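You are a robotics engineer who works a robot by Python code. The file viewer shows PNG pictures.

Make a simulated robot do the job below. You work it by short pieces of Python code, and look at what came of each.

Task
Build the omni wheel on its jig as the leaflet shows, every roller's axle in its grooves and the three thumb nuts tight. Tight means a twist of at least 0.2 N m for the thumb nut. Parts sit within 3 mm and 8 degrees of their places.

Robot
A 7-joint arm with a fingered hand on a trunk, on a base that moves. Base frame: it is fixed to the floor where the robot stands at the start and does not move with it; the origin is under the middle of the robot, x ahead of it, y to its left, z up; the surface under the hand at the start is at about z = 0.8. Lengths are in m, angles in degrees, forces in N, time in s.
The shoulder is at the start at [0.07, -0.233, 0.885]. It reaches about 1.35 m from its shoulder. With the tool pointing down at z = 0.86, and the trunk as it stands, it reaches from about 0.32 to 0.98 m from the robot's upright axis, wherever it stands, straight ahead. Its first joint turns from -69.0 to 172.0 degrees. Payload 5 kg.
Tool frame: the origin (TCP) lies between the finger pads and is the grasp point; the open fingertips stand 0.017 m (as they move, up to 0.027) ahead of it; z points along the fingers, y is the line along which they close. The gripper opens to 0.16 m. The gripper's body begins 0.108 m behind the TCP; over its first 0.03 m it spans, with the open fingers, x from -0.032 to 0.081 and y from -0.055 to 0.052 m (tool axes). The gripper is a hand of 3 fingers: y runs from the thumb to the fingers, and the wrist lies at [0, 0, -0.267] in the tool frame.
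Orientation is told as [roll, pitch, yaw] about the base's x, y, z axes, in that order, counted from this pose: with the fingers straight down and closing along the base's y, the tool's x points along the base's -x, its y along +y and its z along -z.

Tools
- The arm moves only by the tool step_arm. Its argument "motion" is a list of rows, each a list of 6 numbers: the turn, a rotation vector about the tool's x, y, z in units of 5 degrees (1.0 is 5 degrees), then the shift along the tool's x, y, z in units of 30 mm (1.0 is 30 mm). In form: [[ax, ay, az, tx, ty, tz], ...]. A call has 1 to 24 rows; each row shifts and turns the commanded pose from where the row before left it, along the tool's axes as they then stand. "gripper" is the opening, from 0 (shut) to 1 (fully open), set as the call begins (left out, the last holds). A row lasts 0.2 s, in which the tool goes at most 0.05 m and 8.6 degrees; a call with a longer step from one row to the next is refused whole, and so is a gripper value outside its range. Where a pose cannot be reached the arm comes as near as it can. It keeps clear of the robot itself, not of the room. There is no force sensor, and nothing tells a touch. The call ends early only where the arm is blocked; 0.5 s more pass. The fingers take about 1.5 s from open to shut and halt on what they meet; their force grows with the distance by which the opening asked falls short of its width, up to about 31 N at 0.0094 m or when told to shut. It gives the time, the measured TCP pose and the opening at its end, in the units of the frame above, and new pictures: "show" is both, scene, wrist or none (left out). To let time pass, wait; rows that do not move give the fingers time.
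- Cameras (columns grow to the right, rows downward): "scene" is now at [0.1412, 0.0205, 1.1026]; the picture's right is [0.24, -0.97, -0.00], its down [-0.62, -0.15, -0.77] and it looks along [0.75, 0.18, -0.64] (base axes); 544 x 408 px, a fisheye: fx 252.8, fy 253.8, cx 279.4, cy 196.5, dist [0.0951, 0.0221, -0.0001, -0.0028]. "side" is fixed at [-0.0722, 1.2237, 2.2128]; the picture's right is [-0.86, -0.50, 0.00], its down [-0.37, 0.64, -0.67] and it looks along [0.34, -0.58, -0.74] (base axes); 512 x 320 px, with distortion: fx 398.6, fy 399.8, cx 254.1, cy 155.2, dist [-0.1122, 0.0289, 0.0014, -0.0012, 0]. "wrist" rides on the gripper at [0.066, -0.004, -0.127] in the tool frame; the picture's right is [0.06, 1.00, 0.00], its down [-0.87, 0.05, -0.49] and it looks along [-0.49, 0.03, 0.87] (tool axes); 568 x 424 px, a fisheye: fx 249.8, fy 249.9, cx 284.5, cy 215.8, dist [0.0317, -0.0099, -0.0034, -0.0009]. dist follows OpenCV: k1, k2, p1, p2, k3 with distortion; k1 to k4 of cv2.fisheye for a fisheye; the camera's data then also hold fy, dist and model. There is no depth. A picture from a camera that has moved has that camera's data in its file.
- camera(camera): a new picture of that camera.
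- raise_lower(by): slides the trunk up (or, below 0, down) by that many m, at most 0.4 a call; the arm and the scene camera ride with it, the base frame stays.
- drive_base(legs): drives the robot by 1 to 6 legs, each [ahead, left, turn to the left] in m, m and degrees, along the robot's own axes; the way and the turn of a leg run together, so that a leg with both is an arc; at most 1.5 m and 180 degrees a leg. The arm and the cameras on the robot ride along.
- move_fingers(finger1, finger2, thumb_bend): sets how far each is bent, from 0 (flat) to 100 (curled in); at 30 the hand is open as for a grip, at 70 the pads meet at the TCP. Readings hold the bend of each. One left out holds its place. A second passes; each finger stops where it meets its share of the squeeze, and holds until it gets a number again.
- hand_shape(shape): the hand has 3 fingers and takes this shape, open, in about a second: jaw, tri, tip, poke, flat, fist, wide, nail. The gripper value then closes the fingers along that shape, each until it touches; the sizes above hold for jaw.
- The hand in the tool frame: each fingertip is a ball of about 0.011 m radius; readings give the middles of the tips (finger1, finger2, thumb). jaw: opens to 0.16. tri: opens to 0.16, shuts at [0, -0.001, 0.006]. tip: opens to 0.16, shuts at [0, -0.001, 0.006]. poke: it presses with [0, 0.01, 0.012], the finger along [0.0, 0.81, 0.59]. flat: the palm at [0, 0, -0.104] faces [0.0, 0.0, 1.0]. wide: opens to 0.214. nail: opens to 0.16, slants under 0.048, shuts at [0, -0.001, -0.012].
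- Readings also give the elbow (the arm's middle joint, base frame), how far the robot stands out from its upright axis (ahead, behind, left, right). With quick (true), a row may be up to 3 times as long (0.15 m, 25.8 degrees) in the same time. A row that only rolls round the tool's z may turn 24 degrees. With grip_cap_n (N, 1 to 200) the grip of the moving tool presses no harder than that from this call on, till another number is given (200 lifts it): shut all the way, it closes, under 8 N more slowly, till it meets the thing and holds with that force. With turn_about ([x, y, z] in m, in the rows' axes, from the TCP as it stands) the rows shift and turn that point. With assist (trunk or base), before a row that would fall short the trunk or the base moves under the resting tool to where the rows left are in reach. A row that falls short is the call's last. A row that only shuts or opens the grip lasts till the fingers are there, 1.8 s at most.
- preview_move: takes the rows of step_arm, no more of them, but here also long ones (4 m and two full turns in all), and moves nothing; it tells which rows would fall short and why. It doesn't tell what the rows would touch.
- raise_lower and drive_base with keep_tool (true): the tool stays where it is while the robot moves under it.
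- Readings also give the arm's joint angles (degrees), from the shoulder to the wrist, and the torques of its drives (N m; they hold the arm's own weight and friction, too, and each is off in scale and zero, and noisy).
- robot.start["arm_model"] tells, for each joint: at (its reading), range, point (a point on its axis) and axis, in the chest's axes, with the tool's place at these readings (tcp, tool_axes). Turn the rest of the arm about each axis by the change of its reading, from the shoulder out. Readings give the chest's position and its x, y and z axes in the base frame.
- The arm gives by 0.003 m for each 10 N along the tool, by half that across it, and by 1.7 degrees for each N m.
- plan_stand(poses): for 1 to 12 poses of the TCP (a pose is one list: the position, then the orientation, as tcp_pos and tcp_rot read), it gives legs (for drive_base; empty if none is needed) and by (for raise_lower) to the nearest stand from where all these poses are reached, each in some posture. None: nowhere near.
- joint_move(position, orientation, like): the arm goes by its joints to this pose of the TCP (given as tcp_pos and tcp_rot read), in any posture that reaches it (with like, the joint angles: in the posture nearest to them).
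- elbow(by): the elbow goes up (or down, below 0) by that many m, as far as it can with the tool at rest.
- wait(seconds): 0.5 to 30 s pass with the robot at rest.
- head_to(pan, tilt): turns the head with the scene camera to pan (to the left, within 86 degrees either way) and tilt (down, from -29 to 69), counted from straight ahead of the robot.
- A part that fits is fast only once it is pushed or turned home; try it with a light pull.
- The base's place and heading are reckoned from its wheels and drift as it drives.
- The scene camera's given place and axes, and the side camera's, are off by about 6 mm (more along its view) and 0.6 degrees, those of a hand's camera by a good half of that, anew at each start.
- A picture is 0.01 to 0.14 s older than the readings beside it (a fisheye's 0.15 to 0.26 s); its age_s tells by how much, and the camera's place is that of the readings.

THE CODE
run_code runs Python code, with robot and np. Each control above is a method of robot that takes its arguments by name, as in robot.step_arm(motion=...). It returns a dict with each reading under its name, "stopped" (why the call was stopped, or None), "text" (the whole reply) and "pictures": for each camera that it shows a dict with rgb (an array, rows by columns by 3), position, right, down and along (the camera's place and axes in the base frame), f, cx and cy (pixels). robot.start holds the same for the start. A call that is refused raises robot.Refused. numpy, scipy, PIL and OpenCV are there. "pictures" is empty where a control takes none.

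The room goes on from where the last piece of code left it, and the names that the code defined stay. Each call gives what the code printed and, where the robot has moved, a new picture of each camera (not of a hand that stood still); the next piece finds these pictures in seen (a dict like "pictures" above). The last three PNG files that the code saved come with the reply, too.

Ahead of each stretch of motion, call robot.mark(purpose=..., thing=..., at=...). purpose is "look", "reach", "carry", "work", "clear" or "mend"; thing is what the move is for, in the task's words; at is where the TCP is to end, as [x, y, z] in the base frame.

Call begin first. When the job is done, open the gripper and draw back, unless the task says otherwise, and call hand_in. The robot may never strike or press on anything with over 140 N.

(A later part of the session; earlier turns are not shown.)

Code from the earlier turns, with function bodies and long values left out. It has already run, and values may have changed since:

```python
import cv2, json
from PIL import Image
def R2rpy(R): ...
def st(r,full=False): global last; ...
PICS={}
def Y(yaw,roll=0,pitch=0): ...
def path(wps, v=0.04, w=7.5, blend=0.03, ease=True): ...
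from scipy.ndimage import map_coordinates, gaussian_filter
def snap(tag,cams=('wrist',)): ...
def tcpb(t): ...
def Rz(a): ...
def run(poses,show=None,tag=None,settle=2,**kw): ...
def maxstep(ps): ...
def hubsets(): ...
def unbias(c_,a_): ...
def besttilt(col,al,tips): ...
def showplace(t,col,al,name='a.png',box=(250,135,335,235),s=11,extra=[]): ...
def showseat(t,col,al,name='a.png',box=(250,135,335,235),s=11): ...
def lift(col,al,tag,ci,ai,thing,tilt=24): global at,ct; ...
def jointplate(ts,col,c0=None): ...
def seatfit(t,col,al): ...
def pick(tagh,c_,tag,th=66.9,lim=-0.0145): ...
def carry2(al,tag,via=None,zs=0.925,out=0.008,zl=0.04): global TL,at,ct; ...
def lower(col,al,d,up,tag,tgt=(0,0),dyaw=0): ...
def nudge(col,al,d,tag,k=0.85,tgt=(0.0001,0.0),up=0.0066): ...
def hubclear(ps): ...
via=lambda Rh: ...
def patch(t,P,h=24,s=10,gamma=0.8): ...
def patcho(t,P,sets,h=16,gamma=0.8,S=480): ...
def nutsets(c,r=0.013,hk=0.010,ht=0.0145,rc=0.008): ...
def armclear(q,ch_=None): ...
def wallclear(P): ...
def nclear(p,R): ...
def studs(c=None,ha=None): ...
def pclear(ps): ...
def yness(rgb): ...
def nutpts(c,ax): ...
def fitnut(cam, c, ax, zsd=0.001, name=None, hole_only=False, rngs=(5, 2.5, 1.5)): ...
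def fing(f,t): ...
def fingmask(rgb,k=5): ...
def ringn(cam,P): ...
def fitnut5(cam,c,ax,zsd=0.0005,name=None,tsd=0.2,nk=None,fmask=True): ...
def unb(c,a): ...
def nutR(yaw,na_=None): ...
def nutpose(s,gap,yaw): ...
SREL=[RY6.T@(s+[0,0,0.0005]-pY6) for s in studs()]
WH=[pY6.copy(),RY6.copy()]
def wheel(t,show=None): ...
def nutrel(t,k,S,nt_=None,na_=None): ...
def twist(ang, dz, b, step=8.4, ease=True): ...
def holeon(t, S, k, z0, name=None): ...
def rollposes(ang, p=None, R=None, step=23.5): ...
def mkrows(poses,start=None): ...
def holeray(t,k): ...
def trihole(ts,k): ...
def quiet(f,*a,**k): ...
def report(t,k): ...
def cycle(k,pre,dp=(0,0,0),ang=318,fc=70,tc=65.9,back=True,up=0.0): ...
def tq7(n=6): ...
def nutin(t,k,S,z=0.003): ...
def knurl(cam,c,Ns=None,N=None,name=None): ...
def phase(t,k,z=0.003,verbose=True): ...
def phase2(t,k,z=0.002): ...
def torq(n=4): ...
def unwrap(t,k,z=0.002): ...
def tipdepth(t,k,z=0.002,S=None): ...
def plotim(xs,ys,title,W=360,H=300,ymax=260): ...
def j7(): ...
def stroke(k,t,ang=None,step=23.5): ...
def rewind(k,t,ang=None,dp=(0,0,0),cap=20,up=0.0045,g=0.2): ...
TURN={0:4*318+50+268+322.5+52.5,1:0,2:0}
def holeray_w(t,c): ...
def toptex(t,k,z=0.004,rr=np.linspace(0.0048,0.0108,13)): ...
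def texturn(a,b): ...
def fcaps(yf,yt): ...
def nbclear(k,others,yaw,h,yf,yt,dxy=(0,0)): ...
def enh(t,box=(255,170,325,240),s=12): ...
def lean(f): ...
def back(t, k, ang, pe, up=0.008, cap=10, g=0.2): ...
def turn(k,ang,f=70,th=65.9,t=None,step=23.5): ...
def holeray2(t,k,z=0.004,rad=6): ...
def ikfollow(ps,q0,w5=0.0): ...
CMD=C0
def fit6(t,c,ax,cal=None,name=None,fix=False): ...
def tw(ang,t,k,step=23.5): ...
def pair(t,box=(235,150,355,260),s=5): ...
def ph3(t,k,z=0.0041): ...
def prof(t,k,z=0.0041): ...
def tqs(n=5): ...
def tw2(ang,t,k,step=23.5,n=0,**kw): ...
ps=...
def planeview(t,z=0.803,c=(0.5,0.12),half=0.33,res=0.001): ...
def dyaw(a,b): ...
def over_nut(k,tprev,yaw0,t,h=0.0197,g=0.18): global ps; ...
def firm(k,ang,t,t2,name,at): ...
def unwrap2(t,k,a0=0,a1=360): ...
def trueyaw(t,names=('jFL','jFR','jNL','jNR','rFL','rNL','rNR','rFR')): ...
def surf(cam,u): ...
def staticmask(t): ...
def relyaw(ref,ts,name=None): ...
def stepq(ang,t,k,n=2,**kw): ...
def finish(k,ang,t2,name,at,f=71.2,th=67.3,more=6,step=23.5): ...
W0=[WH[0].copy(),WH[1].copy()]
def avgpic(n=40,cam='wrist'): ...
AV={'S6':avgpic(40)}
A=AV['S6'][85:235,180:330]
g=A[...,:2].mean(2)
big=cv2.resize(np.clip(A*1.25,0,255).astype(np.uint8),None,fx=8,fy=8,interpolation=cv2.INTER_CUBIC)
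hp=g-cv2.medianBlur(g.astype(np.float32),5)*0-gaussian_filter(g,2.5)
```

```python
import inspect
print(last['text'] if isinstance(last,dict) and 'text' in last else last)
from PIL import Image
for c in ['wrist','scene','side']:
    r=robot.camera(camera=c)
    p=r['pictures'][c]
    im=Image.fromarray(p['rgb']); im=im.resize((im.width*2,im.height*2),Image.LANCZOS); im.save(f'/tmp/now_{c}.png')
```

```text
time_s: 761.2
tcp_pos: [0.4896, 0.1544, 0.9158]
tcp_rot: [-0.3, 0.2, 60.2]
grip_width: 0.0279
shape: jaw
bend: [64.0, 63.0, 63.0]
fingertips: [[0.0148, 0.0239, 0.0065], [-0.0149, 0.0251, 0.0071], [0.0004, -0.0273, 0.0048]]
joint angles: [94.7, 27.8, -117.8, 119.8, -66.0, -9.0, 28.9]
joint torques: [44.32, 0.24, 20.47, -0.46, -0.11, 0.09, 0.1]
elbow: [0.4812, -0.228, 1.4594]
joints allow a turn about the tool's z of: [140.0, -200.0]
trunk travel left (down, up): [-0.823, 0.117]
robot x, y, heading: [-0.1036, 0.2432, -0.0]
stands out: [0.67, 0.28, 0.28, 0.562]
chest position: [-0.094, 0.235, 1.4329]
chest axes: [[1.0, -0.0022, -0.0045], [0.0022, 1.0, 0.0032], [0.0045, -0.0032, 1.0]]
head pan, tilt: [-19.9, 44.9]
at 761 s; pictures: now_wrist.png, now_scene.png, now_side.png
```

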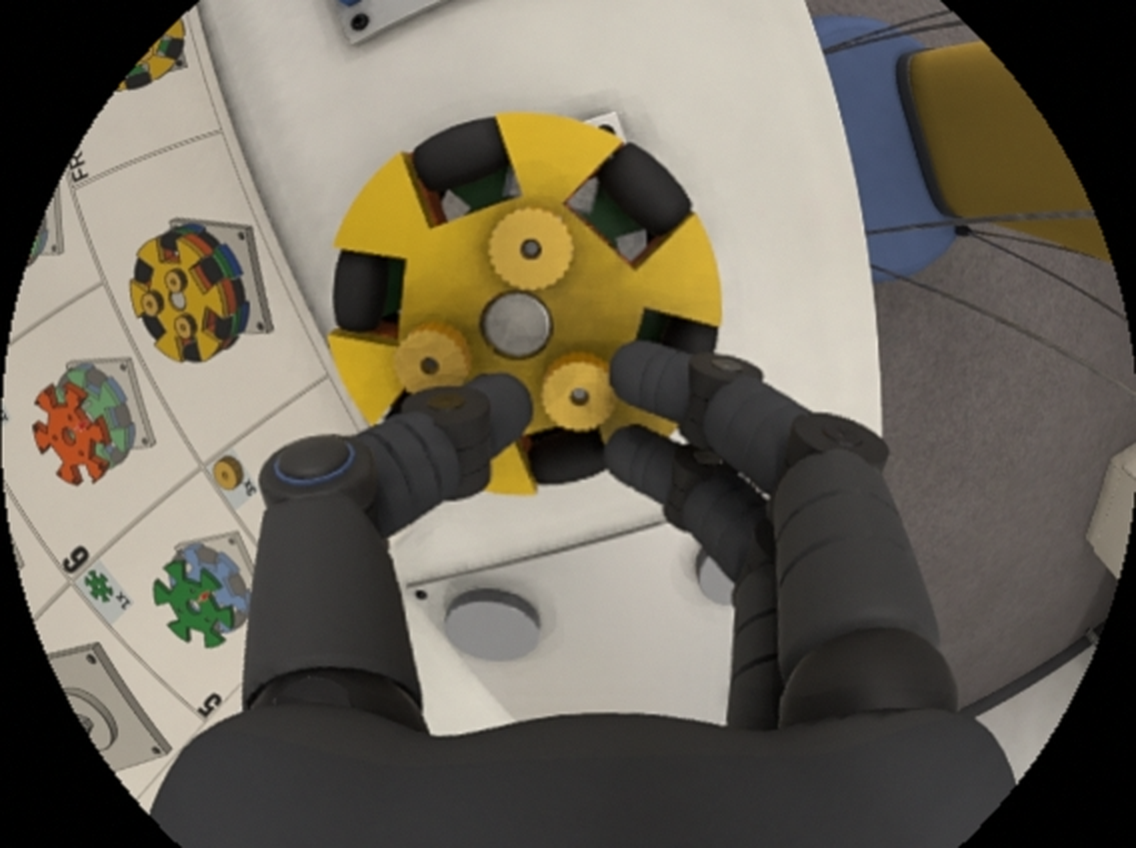

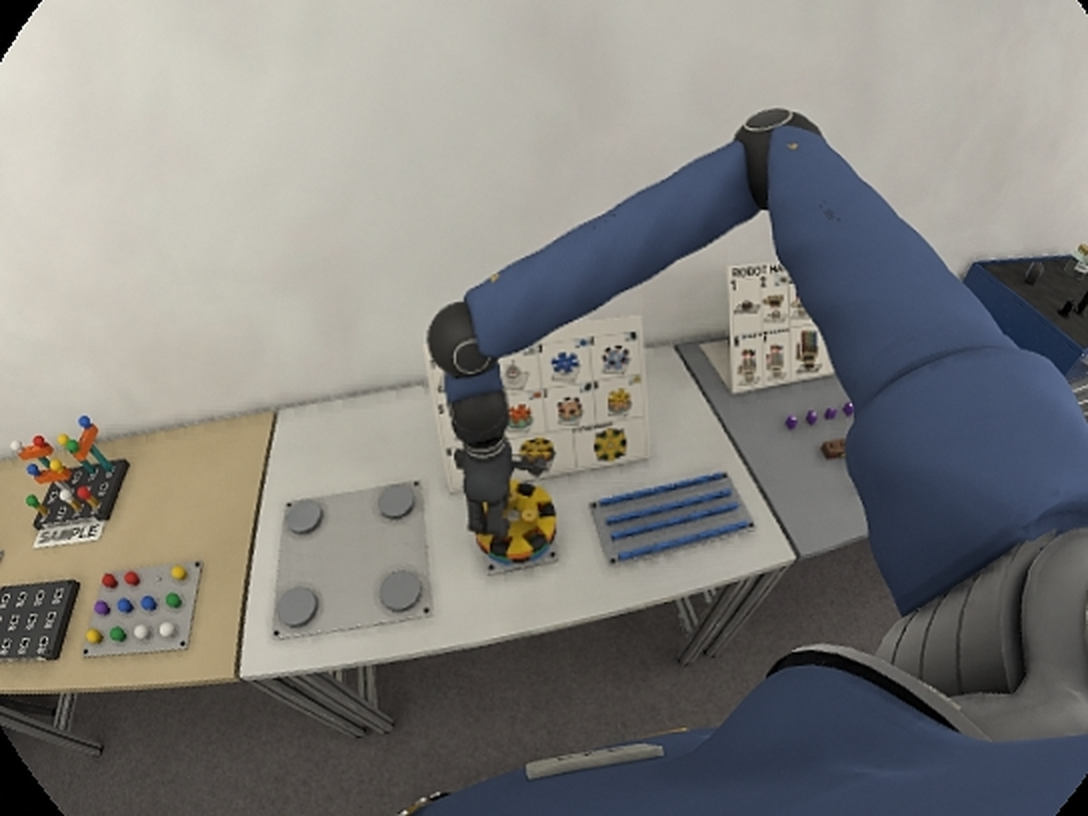

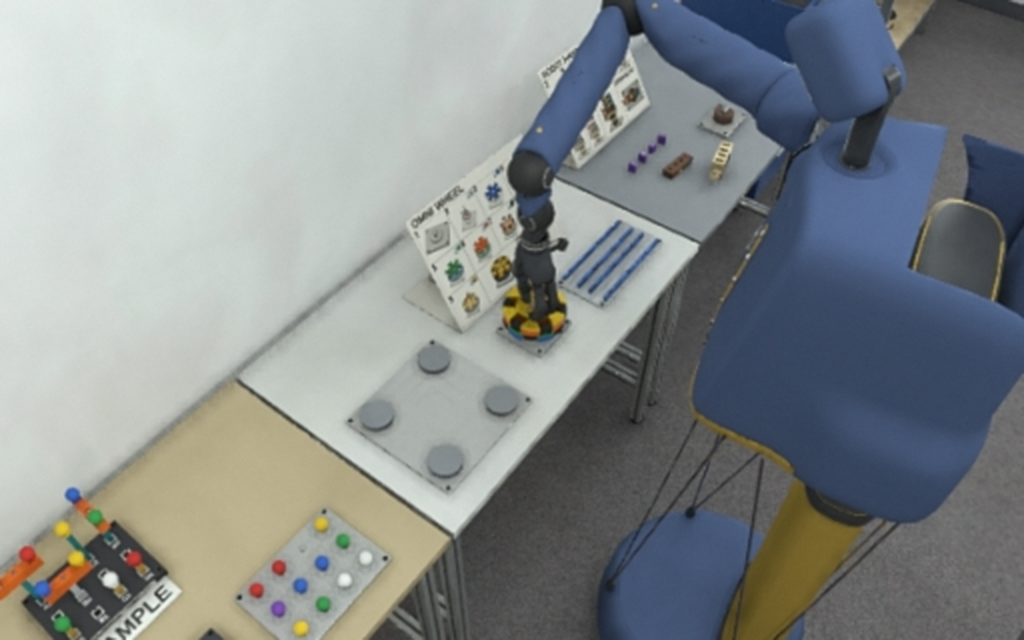

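```python
import linecache
fn=finish.__code__.co_filename; print(fn)
tags=list(PICS.keys())[-70:]
for t in tags:
    r=PICS[t].get('r')
    if r is None: continue
    try:
        o=[ph3(t,j)[:2] for j in (0,1,2)]
    except Exception as e:
        o=str(e)[:30]
    print(t,r['time_s'],r['tcp_pos'],r['tcp_rot'][2],r['grip_width'],r['bend'],r['joint torques'][6],o)
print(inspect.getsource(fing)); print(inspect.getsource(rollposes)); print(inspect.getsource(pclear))
```

```text
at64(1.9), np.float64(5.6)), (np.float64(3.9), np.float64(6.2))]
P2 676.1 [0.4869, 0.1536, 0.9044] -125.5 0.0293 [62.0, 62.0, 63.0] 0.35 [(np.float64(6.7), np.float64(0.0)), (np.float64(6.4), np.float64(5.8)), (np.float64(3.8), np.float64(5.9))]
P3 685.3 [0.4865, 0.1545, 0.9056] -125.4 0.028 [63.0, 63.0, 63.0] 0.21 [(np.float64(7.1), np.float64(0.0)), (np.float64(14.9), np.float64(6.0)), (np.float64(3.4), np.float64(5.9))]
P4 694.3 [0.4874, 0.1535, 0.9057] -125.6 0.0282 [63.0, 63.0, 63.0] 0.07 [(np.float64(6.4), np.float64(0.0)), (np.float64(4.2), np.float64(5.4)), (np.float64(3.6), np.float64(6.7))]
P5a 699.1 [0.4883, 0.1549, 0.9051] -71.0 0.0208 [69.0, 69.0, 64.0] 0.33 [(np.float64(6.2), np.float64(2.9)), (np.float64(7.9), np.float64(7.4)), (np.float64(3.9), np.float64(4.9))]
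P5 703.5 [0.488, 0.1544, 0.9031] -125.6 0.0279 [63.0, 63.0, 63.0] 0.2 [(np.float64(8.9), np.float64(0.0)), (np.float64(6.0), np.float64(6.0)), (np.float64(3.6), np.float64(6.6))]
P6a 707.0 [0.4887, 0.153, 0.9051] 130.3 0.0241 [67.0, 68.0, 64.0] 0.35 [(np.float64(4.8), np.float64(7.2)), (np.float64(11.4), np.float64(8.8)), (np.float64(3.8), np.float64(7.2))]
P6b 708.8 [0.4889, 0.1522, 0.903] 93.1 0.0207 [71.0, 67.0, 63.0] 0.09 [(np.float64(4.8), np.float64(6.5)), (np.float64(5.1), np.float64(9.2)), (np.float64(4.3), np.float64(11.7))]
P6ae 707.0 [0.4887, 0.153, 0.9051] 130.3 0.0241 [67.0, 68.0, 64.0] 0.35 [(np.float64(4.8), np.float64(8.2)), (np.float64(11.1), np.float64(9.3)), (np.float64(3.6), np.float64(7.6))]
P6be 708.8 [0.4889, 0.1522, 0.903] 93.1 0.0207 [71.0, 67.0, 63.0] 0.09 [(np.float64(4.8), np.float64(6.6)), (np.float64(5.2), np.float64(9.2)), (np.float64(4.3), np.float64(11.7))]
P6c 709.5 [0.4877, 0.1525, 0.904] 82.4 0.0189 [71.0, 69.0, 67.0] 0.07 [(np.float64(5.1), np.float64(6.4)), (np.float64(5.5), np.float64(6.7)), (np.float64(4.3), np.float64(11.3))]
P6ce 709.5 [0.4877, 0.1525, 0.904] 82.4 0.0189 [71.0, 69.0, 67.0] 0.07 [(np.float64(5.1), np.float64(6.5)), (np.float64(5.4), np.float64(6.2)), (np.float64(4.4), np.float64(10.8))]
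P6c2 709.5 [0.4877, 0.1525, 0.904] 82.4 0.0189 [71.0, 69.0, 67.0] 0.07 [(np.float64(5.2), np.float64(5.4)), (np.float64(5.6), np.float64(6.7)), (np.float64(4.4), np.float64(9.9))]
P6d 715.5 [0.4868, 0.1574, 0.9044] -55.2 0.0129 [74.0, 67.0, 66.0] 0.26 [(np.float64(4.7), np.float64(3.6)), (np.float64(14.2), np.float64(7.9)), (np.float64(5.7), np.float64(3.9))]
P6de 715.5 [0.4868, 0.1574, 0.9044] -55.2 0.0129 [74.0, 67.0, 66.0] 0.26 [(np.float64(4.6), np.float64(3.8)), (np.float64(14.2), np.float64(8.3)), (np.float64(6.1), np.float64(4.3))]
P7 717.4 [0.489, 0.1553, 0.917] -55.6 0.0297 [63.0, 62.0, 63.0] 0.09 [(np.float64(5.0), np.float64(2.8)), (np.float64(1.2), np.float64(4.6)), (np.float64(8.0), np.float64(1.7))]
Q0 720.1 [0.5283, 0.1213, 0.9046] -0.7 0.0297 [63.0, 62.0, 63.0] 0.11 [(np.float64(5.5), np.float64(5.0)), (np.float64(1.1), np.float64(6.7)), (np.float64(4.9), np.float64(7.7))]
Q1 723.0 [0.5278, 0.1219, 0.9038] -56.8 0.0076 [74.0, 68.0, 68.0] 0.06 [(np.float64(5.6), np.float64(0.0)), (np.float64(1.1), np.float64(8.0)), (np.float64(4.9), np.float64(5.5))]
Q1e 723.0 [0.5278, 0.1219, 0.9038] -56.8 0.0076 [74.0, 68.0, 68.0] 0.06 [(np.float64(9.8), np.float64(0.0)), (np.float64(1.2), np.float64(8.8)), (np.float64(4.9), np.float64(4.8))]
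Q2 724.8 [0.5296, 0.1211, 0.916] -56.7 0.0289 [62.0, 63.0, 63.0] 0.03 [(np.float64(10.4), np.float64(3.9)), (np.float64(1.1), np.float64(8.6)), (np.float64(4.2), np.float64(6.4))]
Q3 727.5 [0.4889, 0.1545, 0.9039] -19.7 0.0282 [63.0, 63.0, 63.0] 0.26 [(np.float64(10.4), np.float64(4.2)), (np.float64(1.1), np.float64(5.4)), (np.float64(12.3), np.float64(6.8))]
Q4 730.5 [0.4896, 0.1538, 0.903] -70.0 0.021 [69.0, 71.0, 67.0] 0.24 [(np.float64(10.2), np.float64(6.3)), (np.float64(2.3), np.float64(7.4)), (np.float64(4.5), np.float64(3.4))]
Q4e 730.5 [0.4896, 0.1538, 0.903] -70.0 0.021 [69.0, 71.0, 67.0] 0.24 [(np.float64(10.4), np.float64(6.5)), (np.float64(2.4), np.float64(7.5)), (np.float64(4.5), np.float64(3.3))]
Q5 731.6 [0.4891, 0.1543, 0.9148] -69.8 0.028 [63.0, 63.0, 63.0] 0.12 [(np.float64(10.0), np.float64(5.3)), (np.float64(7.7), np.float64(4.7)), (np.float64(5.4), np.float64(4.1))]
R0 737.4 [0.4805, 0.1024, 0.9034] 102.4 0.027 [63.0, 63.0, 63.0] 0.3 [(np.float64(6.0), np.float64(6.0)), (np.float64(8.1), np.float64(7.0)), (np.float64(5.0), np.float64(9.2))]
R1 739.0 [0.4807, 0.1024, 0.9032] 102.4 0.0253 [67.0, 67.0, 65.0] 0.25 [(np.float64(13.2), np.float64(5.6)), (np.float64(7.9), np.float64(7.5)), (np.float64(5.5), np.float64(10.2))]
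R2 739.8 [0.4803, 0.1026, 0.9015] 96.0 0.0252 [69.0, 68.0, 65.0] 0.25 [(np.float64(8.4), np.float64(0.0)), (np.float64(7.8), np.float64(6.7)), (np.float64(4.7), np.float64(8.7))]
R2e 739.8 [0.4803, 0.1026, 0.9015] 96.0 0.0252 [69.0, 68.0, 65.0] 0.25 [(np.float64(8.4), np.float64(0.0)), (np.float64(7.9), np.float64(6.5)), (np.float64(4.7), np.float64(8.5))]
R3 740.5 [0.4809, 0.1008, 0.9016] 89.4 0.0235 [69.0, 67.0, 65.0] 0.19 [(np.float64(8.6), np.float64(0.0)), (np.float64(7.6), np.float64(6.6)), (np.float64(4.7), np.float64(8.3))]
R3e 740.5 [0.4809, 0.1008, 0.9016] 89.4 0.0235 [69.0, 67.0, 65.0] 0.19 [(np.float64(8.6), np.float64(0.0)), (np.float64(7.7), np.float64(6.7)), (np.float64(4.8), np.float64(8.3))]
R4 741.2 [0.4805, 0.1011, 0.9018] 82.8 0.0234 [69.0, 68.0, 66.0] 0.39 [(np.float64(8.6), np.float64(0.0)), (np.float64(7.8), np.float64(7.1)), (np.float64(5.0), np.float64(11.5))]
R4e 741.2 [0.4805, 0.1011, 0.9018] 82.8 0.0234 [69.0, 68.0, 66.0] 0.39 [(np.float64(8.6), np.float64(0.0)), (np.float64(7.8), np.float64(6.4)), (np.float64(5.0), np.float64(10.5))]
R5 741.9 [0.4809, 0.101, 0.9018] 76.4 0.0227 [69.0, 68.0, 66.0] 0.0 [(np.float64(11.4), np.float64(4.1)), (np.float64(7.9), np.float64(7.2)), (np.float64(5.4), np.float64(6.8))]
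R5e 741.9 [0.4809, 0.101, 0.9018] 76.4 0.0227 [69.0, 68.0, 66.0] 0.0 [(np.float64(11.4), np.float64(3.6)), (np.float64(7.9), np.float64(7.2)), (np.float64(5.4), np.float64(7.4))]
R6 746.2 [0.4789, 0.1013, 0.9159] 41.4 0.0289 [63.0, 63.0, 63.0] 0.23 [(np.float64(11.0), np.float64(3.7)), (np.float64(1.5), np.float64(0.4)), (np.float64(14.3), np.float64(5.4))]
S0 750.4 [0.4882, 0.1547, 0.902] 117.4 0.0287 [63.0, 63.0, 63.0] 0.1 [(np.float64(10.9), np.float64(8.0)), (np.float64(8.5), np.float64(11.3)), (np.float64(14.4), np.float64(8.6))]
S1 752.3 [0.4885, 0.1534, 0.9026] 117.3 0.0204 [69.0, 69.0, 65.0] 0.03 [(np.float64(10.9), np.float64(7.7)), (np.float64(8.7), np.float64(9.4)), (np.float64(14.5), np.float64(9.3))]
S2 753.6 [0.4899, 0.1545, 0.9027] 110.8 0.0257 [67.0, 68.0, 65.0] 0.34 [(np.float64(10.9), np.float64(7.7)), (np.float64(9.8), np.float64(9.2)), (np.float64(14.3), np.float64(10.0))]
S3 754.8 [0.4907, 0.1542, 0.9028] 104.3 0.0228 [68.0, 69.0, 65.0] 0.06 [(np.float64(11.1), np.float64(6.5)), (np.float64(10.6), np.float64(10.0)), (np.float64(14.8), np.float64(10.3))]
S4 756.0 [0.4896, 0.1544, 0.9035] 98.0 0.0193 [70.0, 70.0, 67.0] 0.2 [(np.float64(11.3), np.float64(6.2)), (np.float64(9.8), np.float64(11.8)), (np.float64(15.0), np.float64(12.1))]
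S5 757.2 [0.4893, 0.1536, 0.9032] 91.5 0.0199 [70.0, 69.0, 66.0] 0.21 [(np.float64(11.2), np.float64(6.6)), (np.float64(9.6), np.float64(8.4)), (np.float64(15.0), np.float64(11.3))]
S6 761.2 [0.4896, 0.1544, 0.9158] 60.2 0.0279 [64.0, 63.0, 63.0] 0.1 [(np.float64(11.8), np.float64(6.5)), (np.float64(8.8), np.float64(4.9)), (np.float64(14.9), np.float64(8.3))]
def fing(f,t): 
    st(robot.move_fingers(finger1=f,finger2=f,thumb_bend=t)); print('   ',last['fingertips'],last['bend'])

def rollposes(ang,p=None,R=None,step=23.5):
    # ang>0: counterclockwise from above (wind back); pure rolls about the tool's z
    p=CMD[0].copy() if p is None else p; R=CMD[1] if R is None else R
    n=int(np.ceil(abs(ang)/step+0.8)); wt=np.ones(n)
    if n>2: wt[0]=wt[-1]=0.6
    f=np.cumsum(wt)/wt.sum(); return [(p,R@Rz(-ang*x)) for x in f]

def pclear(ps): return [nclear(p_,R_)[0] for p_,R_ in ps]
at 761 s; pictures: none, as the robot has not moved
```

```python
robot.mark(purpose='reach',thing='thumb nut 1',at=[0.5296,0.1205,0.903])
def over_nut2(k,tprev,yaw0,t,h=0.0197,g=0.18):
    global ps
    quiet(wheel,tprev); p_,R_=tcpb(tprev); off=PICS[tprev]['cmd'][0]-p_
    s0=WH[0]+Rz(-39.0)@SREL[k]; pc=np.r_[s0[:2],WH[0][2]+h]+off
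    p0=CMD[0].copy(); y0=R2rpy(CMD[1])[2]; dy=yaw0-y0; top=max(p0[2],pc[2]+0.022)
    w=[(np.r_[p0[:2]+(pc-p0)[:2]*0.03,top],Y(y0+np.sign(dy)*min(3,abs(dy)*0.2)))]
    w+=[(np.r_[pc[:2]+(p0-pc)[:2]*0.03,top],Y(yaw0-np.sign(dy)*min(6,abs(dy)*0.15))),(pc+[0,0,0.008],Y(yaw0))]
    ps=path(w,v=0.012,w=8.3,blend=0.008)+[(pc+[0,0,0.003],Y(yaw0)),(pc,Y(yaw0))]; print(len(ps),maxstep(ps),min(pclear(ps)))
    assert min(pclear(ps))>0.003
    quiet(run,ps,gripper=g,grip_cap_n=200,tag=t,settle=1); S=report(t,k); print([ph3(t,j) for j in (0,1,2)]); return S
S=over_nut2(0,'S6',3,'T0',h=0.0203)
```

```text
11 [8.1 8.5] 102
   T0 wheel [0.4997 0.1255 0.8832] -38.9 tcp-stud [ 0.96 -0.3 ] over cover 21.0 yaw err 0.59 w 0.0279 [63.0, 63.0, 63.0] J7 77.8 tq7 0.12
[(np.float64(11.5), np.float64(5.1), np.float64(-38.9), [0.0, 0.4]), (np.float64(8.7), np.float64(7.9), np.float64(-38.9), [-0.0, 0.2]), (np.float64(0.1), np.float64(8.8), np.float64(-38.9), [-0.0, 0.3])]
at 764 s; pictures: scene, wrist, side
```

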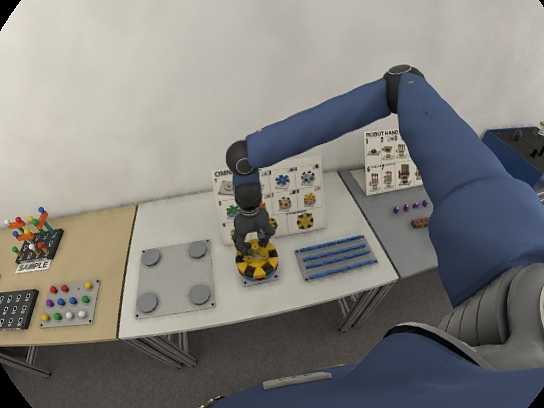

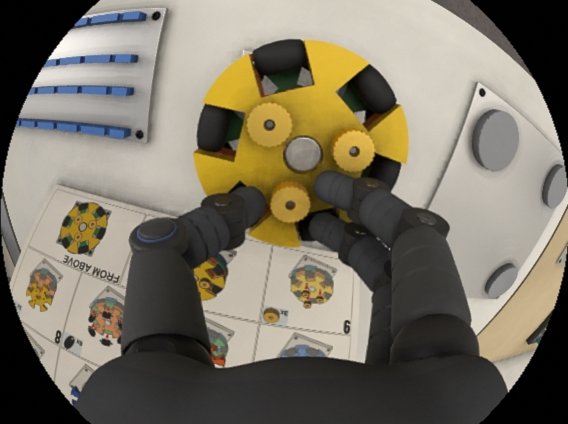

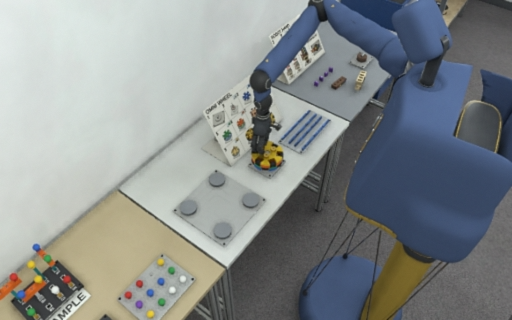

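```python
robot.mark(purpose='work',thing='thumb nut 1: tighten and check',at=[0.5296,0.1205,0.903])
quiet(run,[(CMD[0]+[-0.0006,0.0002,-0.0007],CMD[1])],grip_cap_n=18)
fing(70.2,66.3); quiet(snap,'T1'); report('T1',0); print('     phase',ph3('T1',0))
for i in range(4): stepq(6.5,f'T{i+2}',0,n=1)
for t in ['T0','T1','T2','T3','T4','T5']: print(t,[tuple(map(float,ph3(t,j)[:2])) for j in (0,1,2)])
W0=[WH[0].copy(),WH[1].copy()]; Image.fromarray(np.vstack([unwrap2(f'T{i}',0) for i in range(6)])).save('b.png'); WH[0],WH[1]=W0
```

```text
t 765.9 pos [0.5297, 0.1221, 0.9023] rot [0.0, 0.0, 3.5] w 0.0188 stopped None q [92.2, 32.0, -114.5, 115.4, -68.1, -8.5, 77.7]
    [[0.0143, 0.0086, 0.0059], [-0.0157, 0.0107, 0.0076], [0.0001, -0.0214, 0.0042]] [70.0, 70.0, 65.0]
   T1 wheel [0.5001 0.1254 0.8832] -38.89 tcp-stud [0.45 0.87] over cover 19.8 yaw err 0.6 w 0.0188 [70.0, 70.0, 65.0] J7 77.7 tq7 0.1
     phase (np.float64(12.1), np.float64(4.5), np.float64(-38.9), [0.2, 0.2])
T2 phase 11.7 amp 6.2 wheel -39.0 tq7 [0.12, 0.33] tips [[10.2, 10.7, -20.4], [11.7, 12.6, -20.0]]
T3 phase 11.7 amp 6.1 wheel -39.0 tq7 [0.14, 0.23] tips [[9.7, 11.8, -20.9], [9.7, 9.2, -21.0]]
T4 phase 11.8 amp 10.4 wheel -39.0 tq7 [0.24, 0.22] tips [[8.8, 10.7, -21.0], [8.8, 10.7, -21.0]]
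T5 phase 12.1 amp 6.7 wheel -39.0 tq7 [0.19, 0.18] tips [[8.8, 11.0, -18.8], [14.4, 15.2, -20.8]]
T0 [(11.5, 5.1), (8.7, 7.9), (0.1, 8.8)]
T1 [(12.1, 4.5), (9.3, 8.1), (0.5, 8.9)]
T2 [(11.7, 6.2), (9.0, 7.6), (0.5, 7.9)]
T3 [(11.7, 6.1), (9.1, 7.5), (0.5, 7.5)]
T4 [(11.8, 10.4), (9.4, 7.3), (0.5, 7.0)]
T5 [(12.2, 6.7), (9.1, 8.4), (0.6, 7.7)]
at 770 s; pictures: scene, wrist, side, b.png
```

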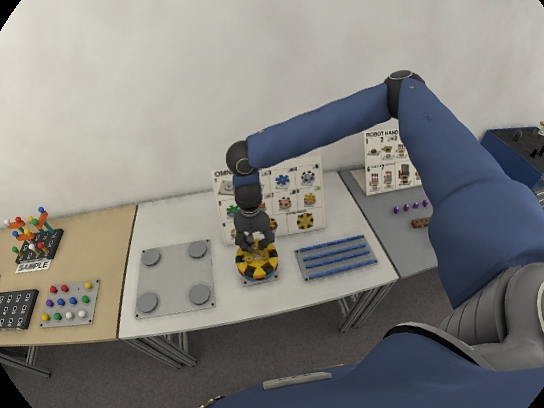

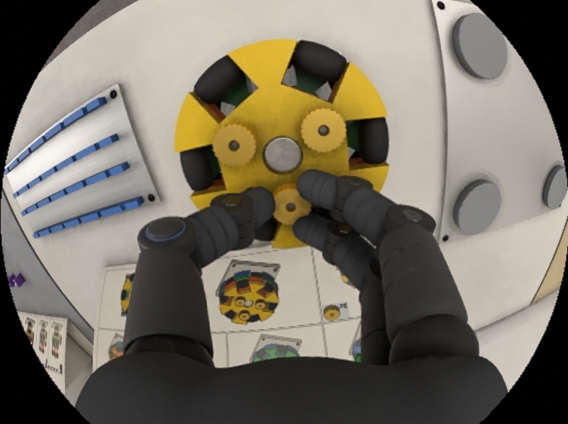

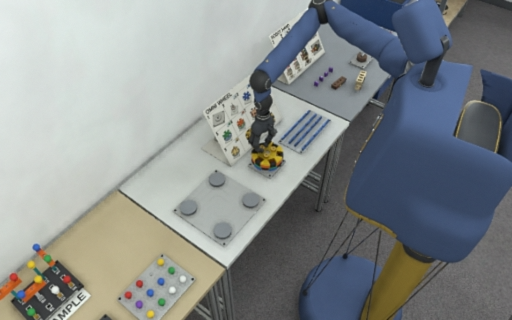

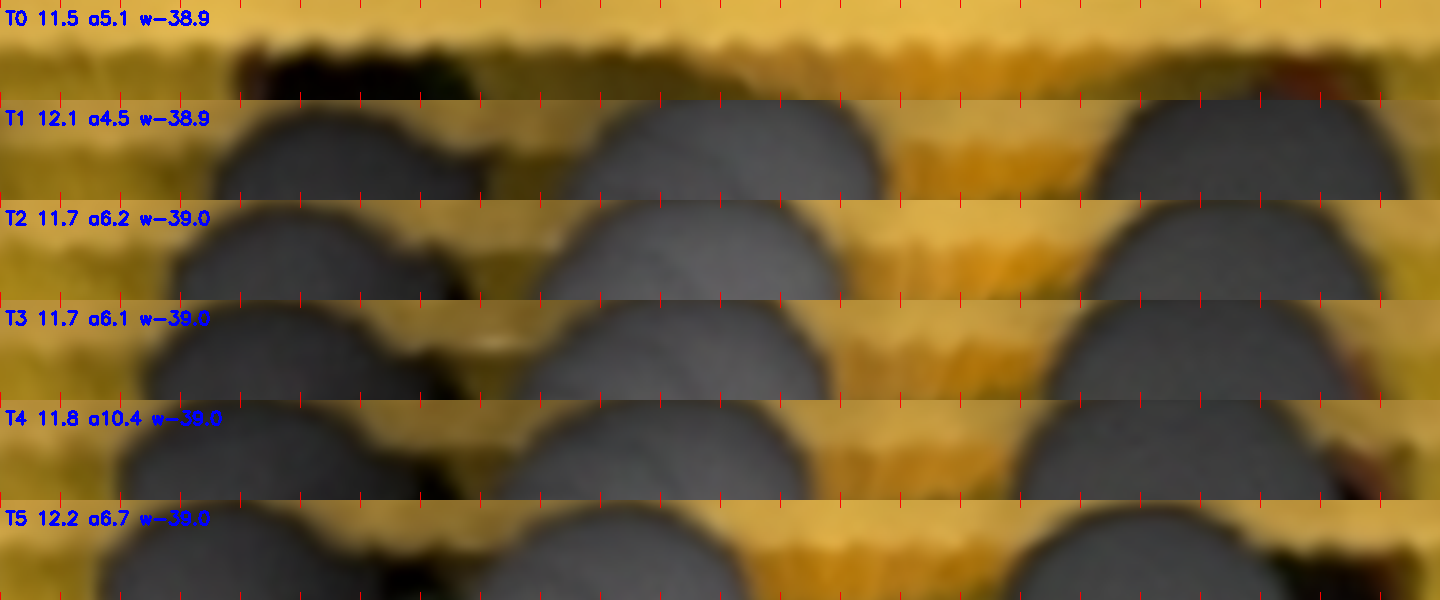

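```python
quiet(run,[(CMD[0]+[0,0,-0.0004],CMD[1].copy())],grip_cap_n=200)
finish(0,26,'T6','thumb nut 1',[0.5296,0.1205,0.903],more=3)
W0=[WH[0].copy(),WH[1].copy()]; Image.fromarray(np.vstack([unwrap2(t,0) for t in ('T0','T5','T6')])).save('b.png'); WH[0],WH[1]=W0
```

```text
t 772.4 pos [0.5299, 0.1225, 0.9042] rot [0.0, -0.1, -22.6] w 0.0155 stopped None q [90.8, 32.4, -112.3, 115.2, -70.0, -9.0, 103.5]
    [[0.014, 0.0064, 0.005], [-0.0149, 0.0074, 0.0071], [-0.0003, -0.0198, 0.0019]] [71.0, 71.0, 64.0]
end of twist [0.0, -0.2, -48.6] 0.33 [[0.014, 0.0064, 0.005], [-0.0153, 0.0095, 0.0072], [0.0005, -0.0212, 0.0041]]
   T6 wheel [0.5    0.1248 0.8819] -39.01 tcp-stud [-0.12  1.06] over cover 32.7 yaw err 0.41 w 0.0313 [63.0, 62.0, 62.0] J7 132.7 tq7 0.45
[(np.float64(12.5), np.float64(4.8), np.float64(-39.0), [0.0, 0.4]), (np.float64(9.7), np.float64(8.0), np.float64(-39.0), [-0.0, 0.4]), (np.float64(1.4), np.float64(6.5), np.float64(-39.0), [0.1, 0.3])]
at 775 s; pictures: scene, wrist, side, b.png
```

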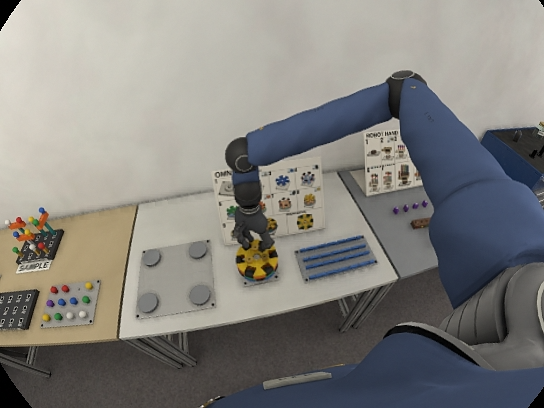

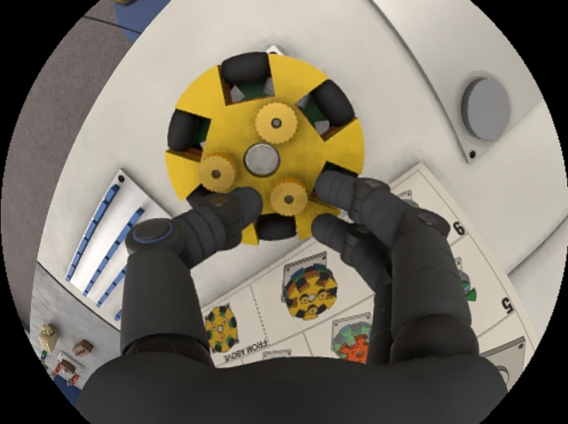

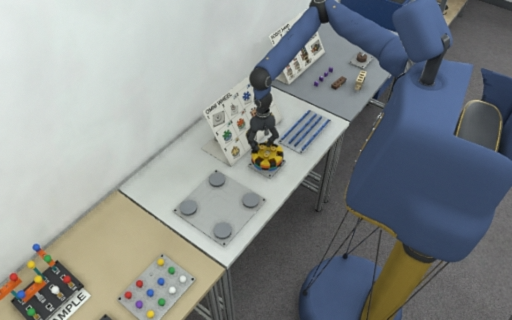

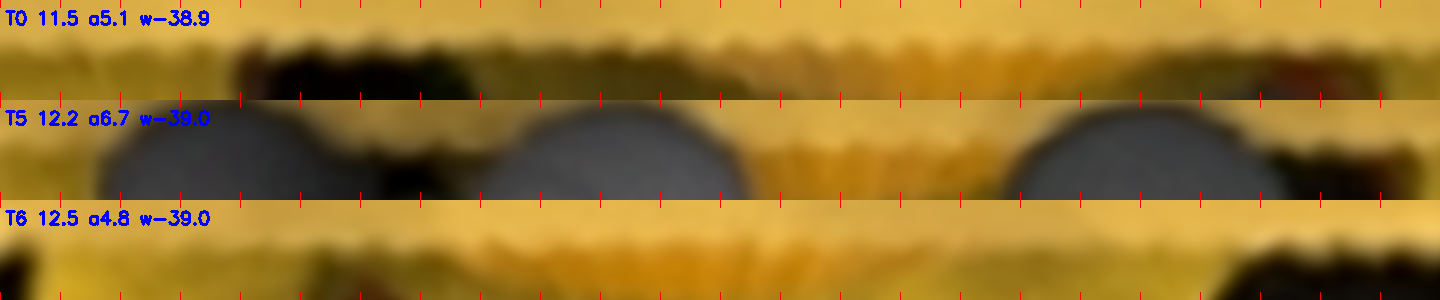

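```python
def phs(tag,n=3):
    o=[]
    for i in range(n):
        quiet(snap,f'{tag}{i}'); o.append([float(ph3(f'{tag}{i}',j)[0]) for j in (0,1,2)]+[float(ph3(f'{tag}{i}',0)[2])])
    return np.round(np.mean(o,0),2),np.round(np.std(o,0),2)
print(phs('U'))
quiet(st,robot.wait(seconds=5))
print(phs('V'), last['time_s'], last['joint torques'][6])
report('V0',0)
```

```text
(array([ 12.5 ,   9.7 ,   1.33, -39.  ]), array([0.  , 0.  , 0.05, 0.  ]))
(array([ 12.33,   9.9 ,   1.03, -38.9 ]), array([0.05, 0.  , 0.05, 0.  ])) 779.6 -0.04
   V0 wheel [0.4998 0.1253 0.8825] -38.91 tcp-stud [0.02 0.83] over cover 32.2 yaw err 0.51 w 0.0314 [63.0, 63.0, 62.0] J7 132.7 tq7 -0.04
at 780 s; pictures: scene, wrist, side
```

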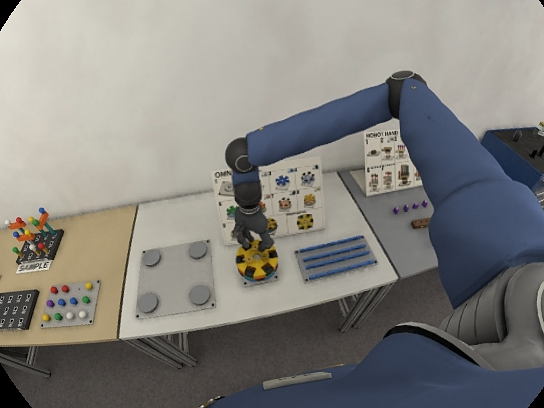

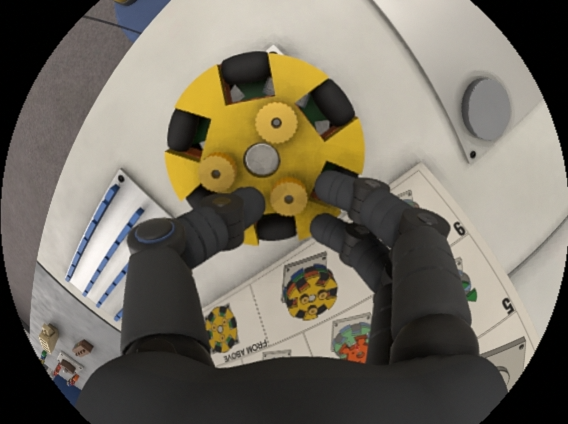

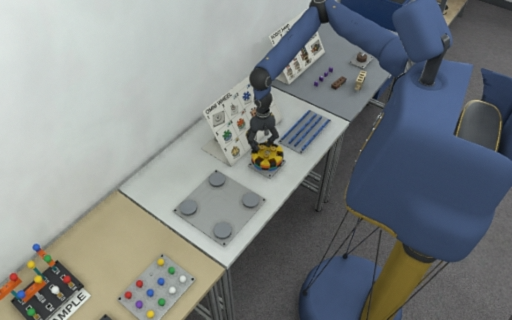

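```python
robot.mark(purpose='clear',thing='omni wheel',at=[0.44,0.08,1.05])
p0,R0=CMD[0].copy(),CMD[1].copy()
quiet(run,[(p0+[0,0,0.012],R0),(p0+[-0.002,0,0.035],R0)])
ps=path([(np.array([0.50,0.11,1.0]),Y(-42)),(np.array([0.44,0.08,1.05]),Y(-25))],v=0.035,w=7,blend=0.03)
print(len(ps),maxstep(ps))
run(ps,gripper=1.0,tag='Z',settle=2)
print(last['text'])
for c in ['wrist','scene','side']:
    a=avgpic(8,c); im=Image.fromarray(np.clip(a,0,255).astype(np.uint8))
    if c=='wrist': im=im.resize((im.width*2,im.height*2),Image.LANCZOS)
    if c=='scene': im=im.crop((190,150,370,310)).resize((1080,960),Image.LANCZOS)
    if c=='side': im=im.crop((170,70,350,250)).resize((1080,1080),Image.LANCZOS)
    im.save(f'fin_{c}.png')
```

```text
6 [ 5.7 28.6]
t 782.4 pos [0.4368, 0.0772, 1.049] rot [0.0, -0.1, -24.7] w 0.1597 stopped None q [106.4, 39.2, -113.0, 134.4, -72.6, 0.2, 117.3]
   err mm [-3.2 -2.8 -1. ] deg [-0.04 -0.09  0.3 ]
Z tcp est [0.4377 0.077  1.0492] minus cmd mm [-2.3 -3.  -0.8] deg [-0.03 -0.12  0.33]
time_s: 782.4
tcp_pos: [0.4368, 0.0772, 1.049]
tcp_rot: [0.0, -0.1, -24.7]
grip_width: 0.1597
shape: jaw
bend: [30.0, 30.0, 29.0]
fingertips: [[0.015, 0.0898, 0.0058], [-0.0152, 0.09, 0.0059], [0.0, -0.0932, 0.0047]]
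joint angles: [106.4, 39.2, -113.0, 134.4, -72.6, 0.2, 117.3]
joint torques: [37.3, -2.54, 18.94, -1.43, 0.02, -0.18, 0.26]
elbow: [0.4061, -0.3211, 1.542]
joints allow a turn about the tool's z of: [50.0, -290.0]
trunk travel left (down, up): [-0.815, 0.125]
robot x, y, heading: [-0.1036, 0.2431, -0.0]
stands out: [0.606, 0.28, 0.28, 0.659]
chest position: [-0.0957, 0.2351, 1.4271]
chest axes: [[1.0, -0.0023, -0.0042], [0.0023, 1.0, 0.0036], [0.0042, -0.0036, 1.0]]
head pan, tilt: [-19.9, 44.9]
noise 7.89
noise 0.69
noise 0.71
at 782 s; pictures: scene, wrist, side, fin_wrist.png, fin_scene.png, fin_side.png
```

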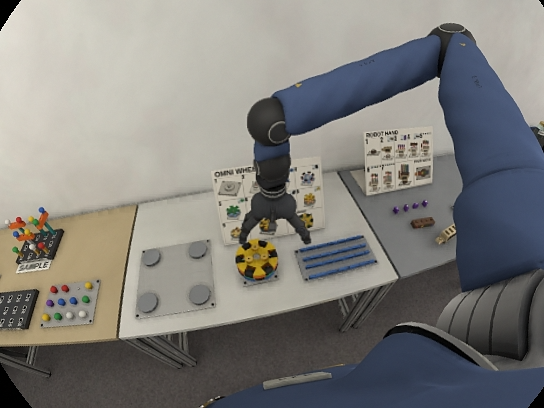

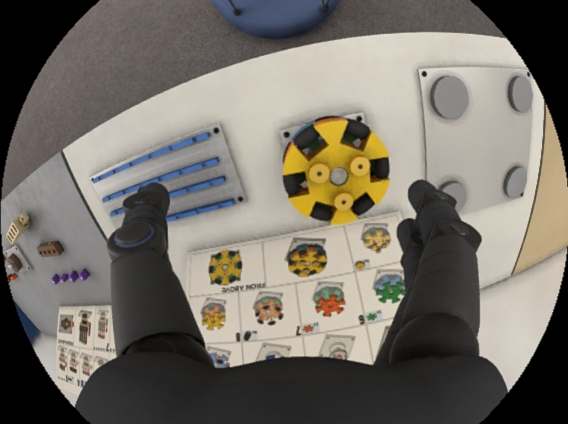

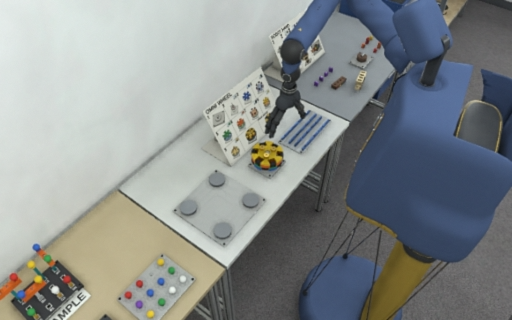

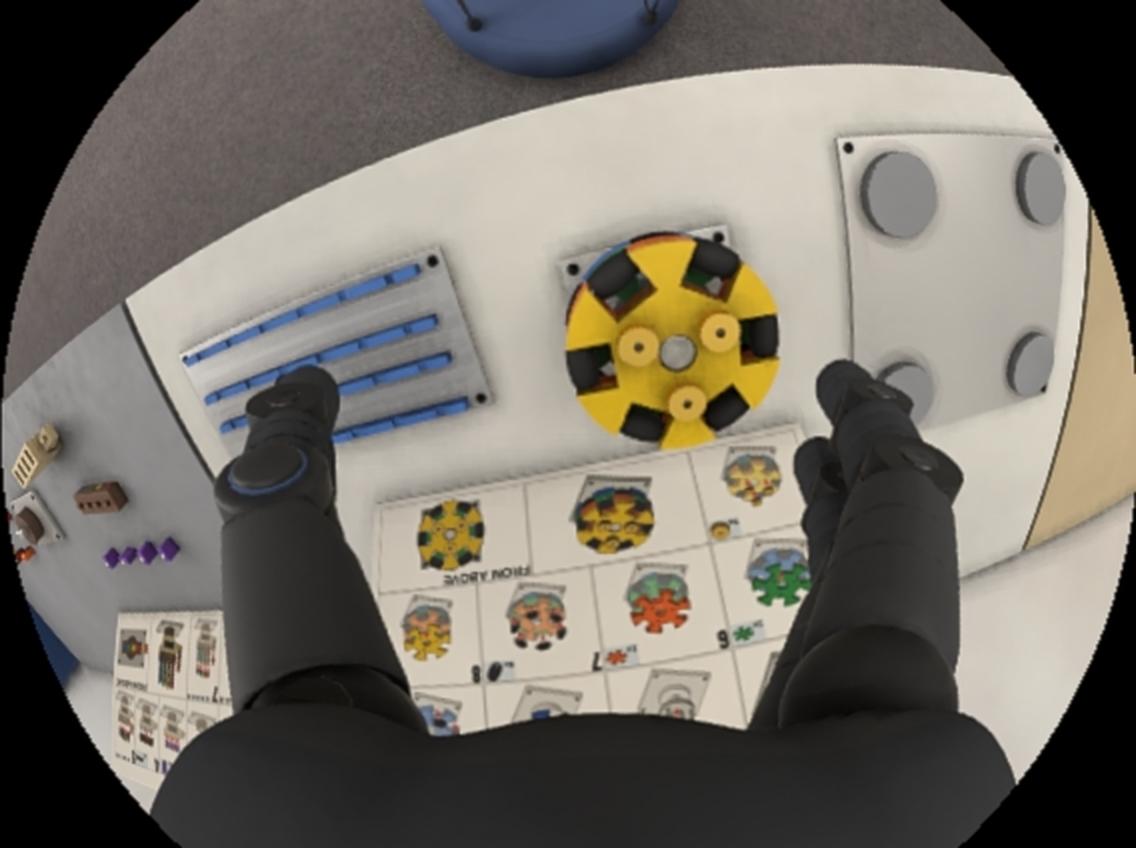

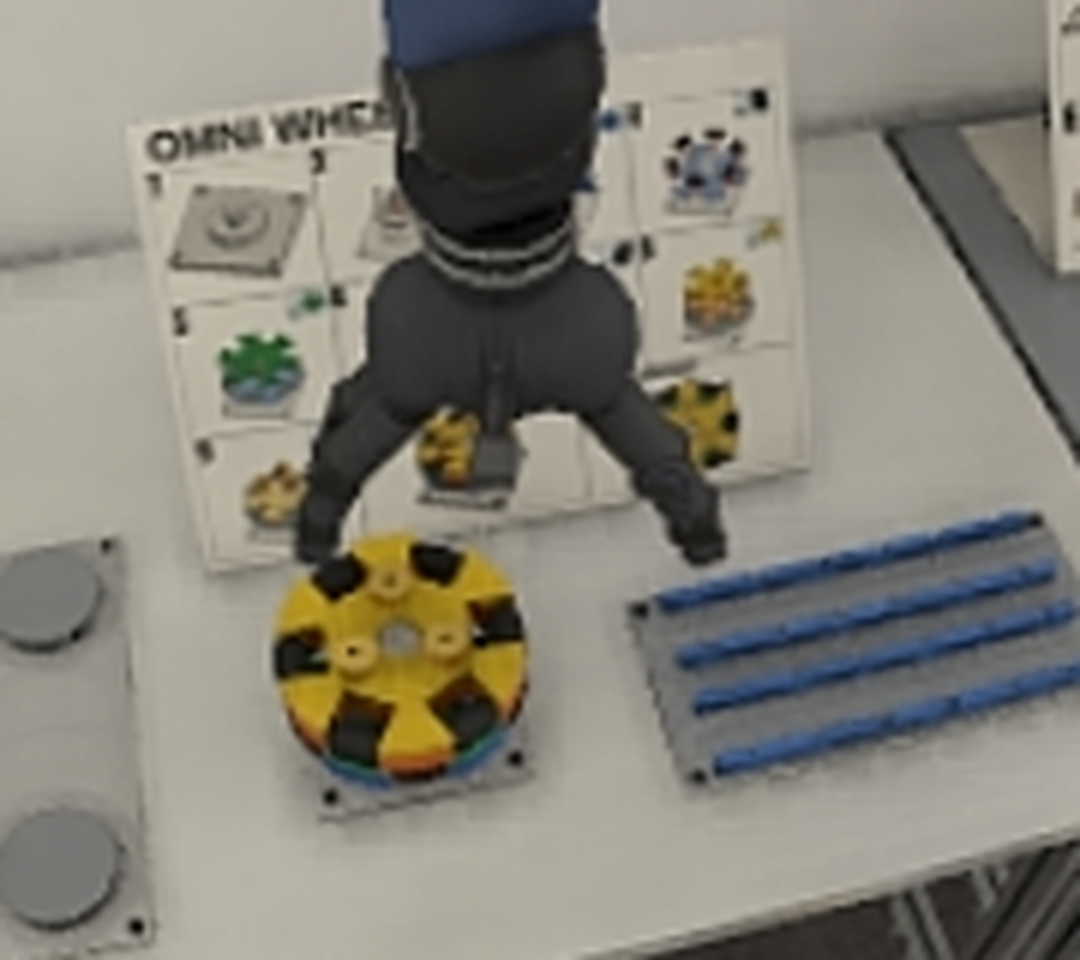

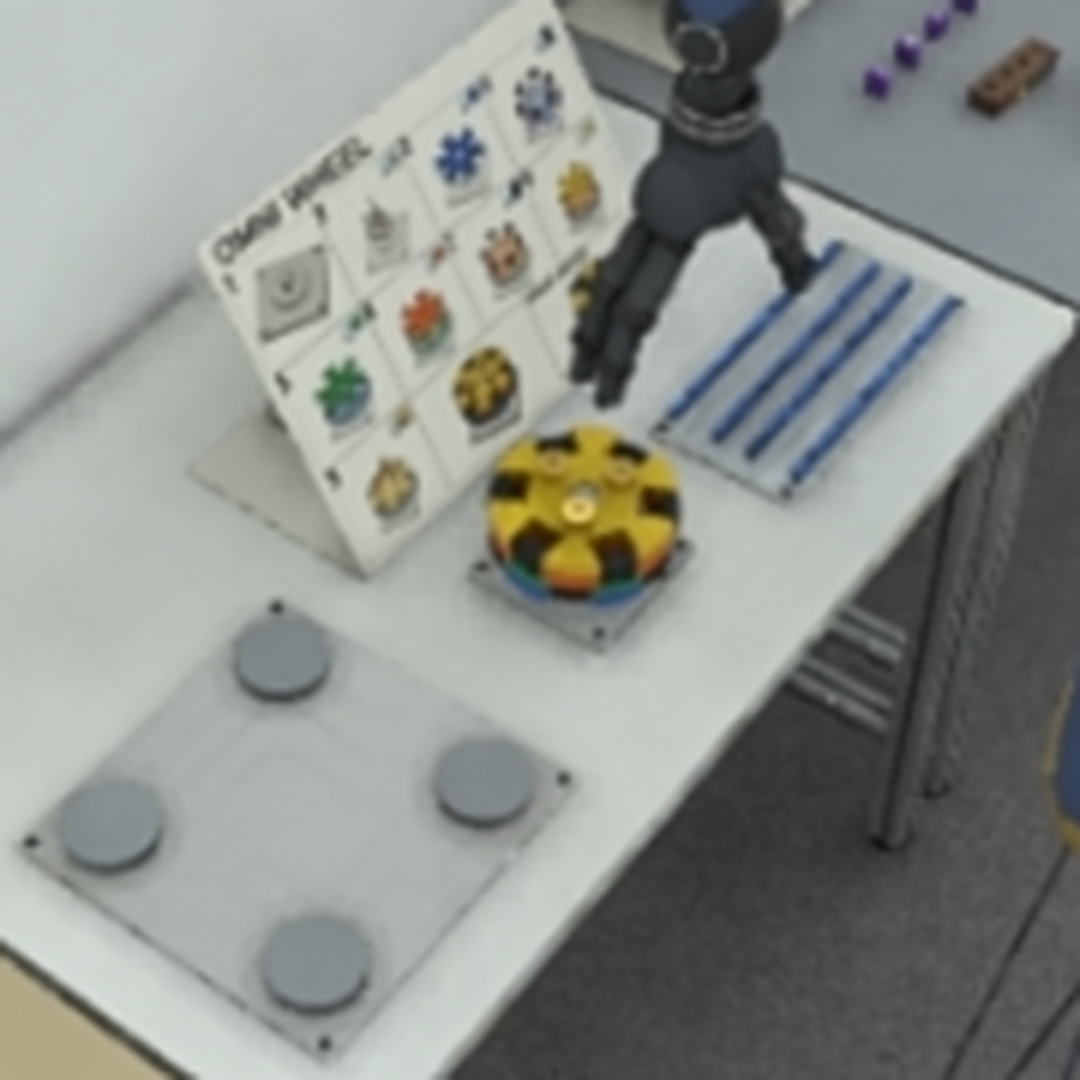

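Request:
hand_in()

```text
Handed in.
```

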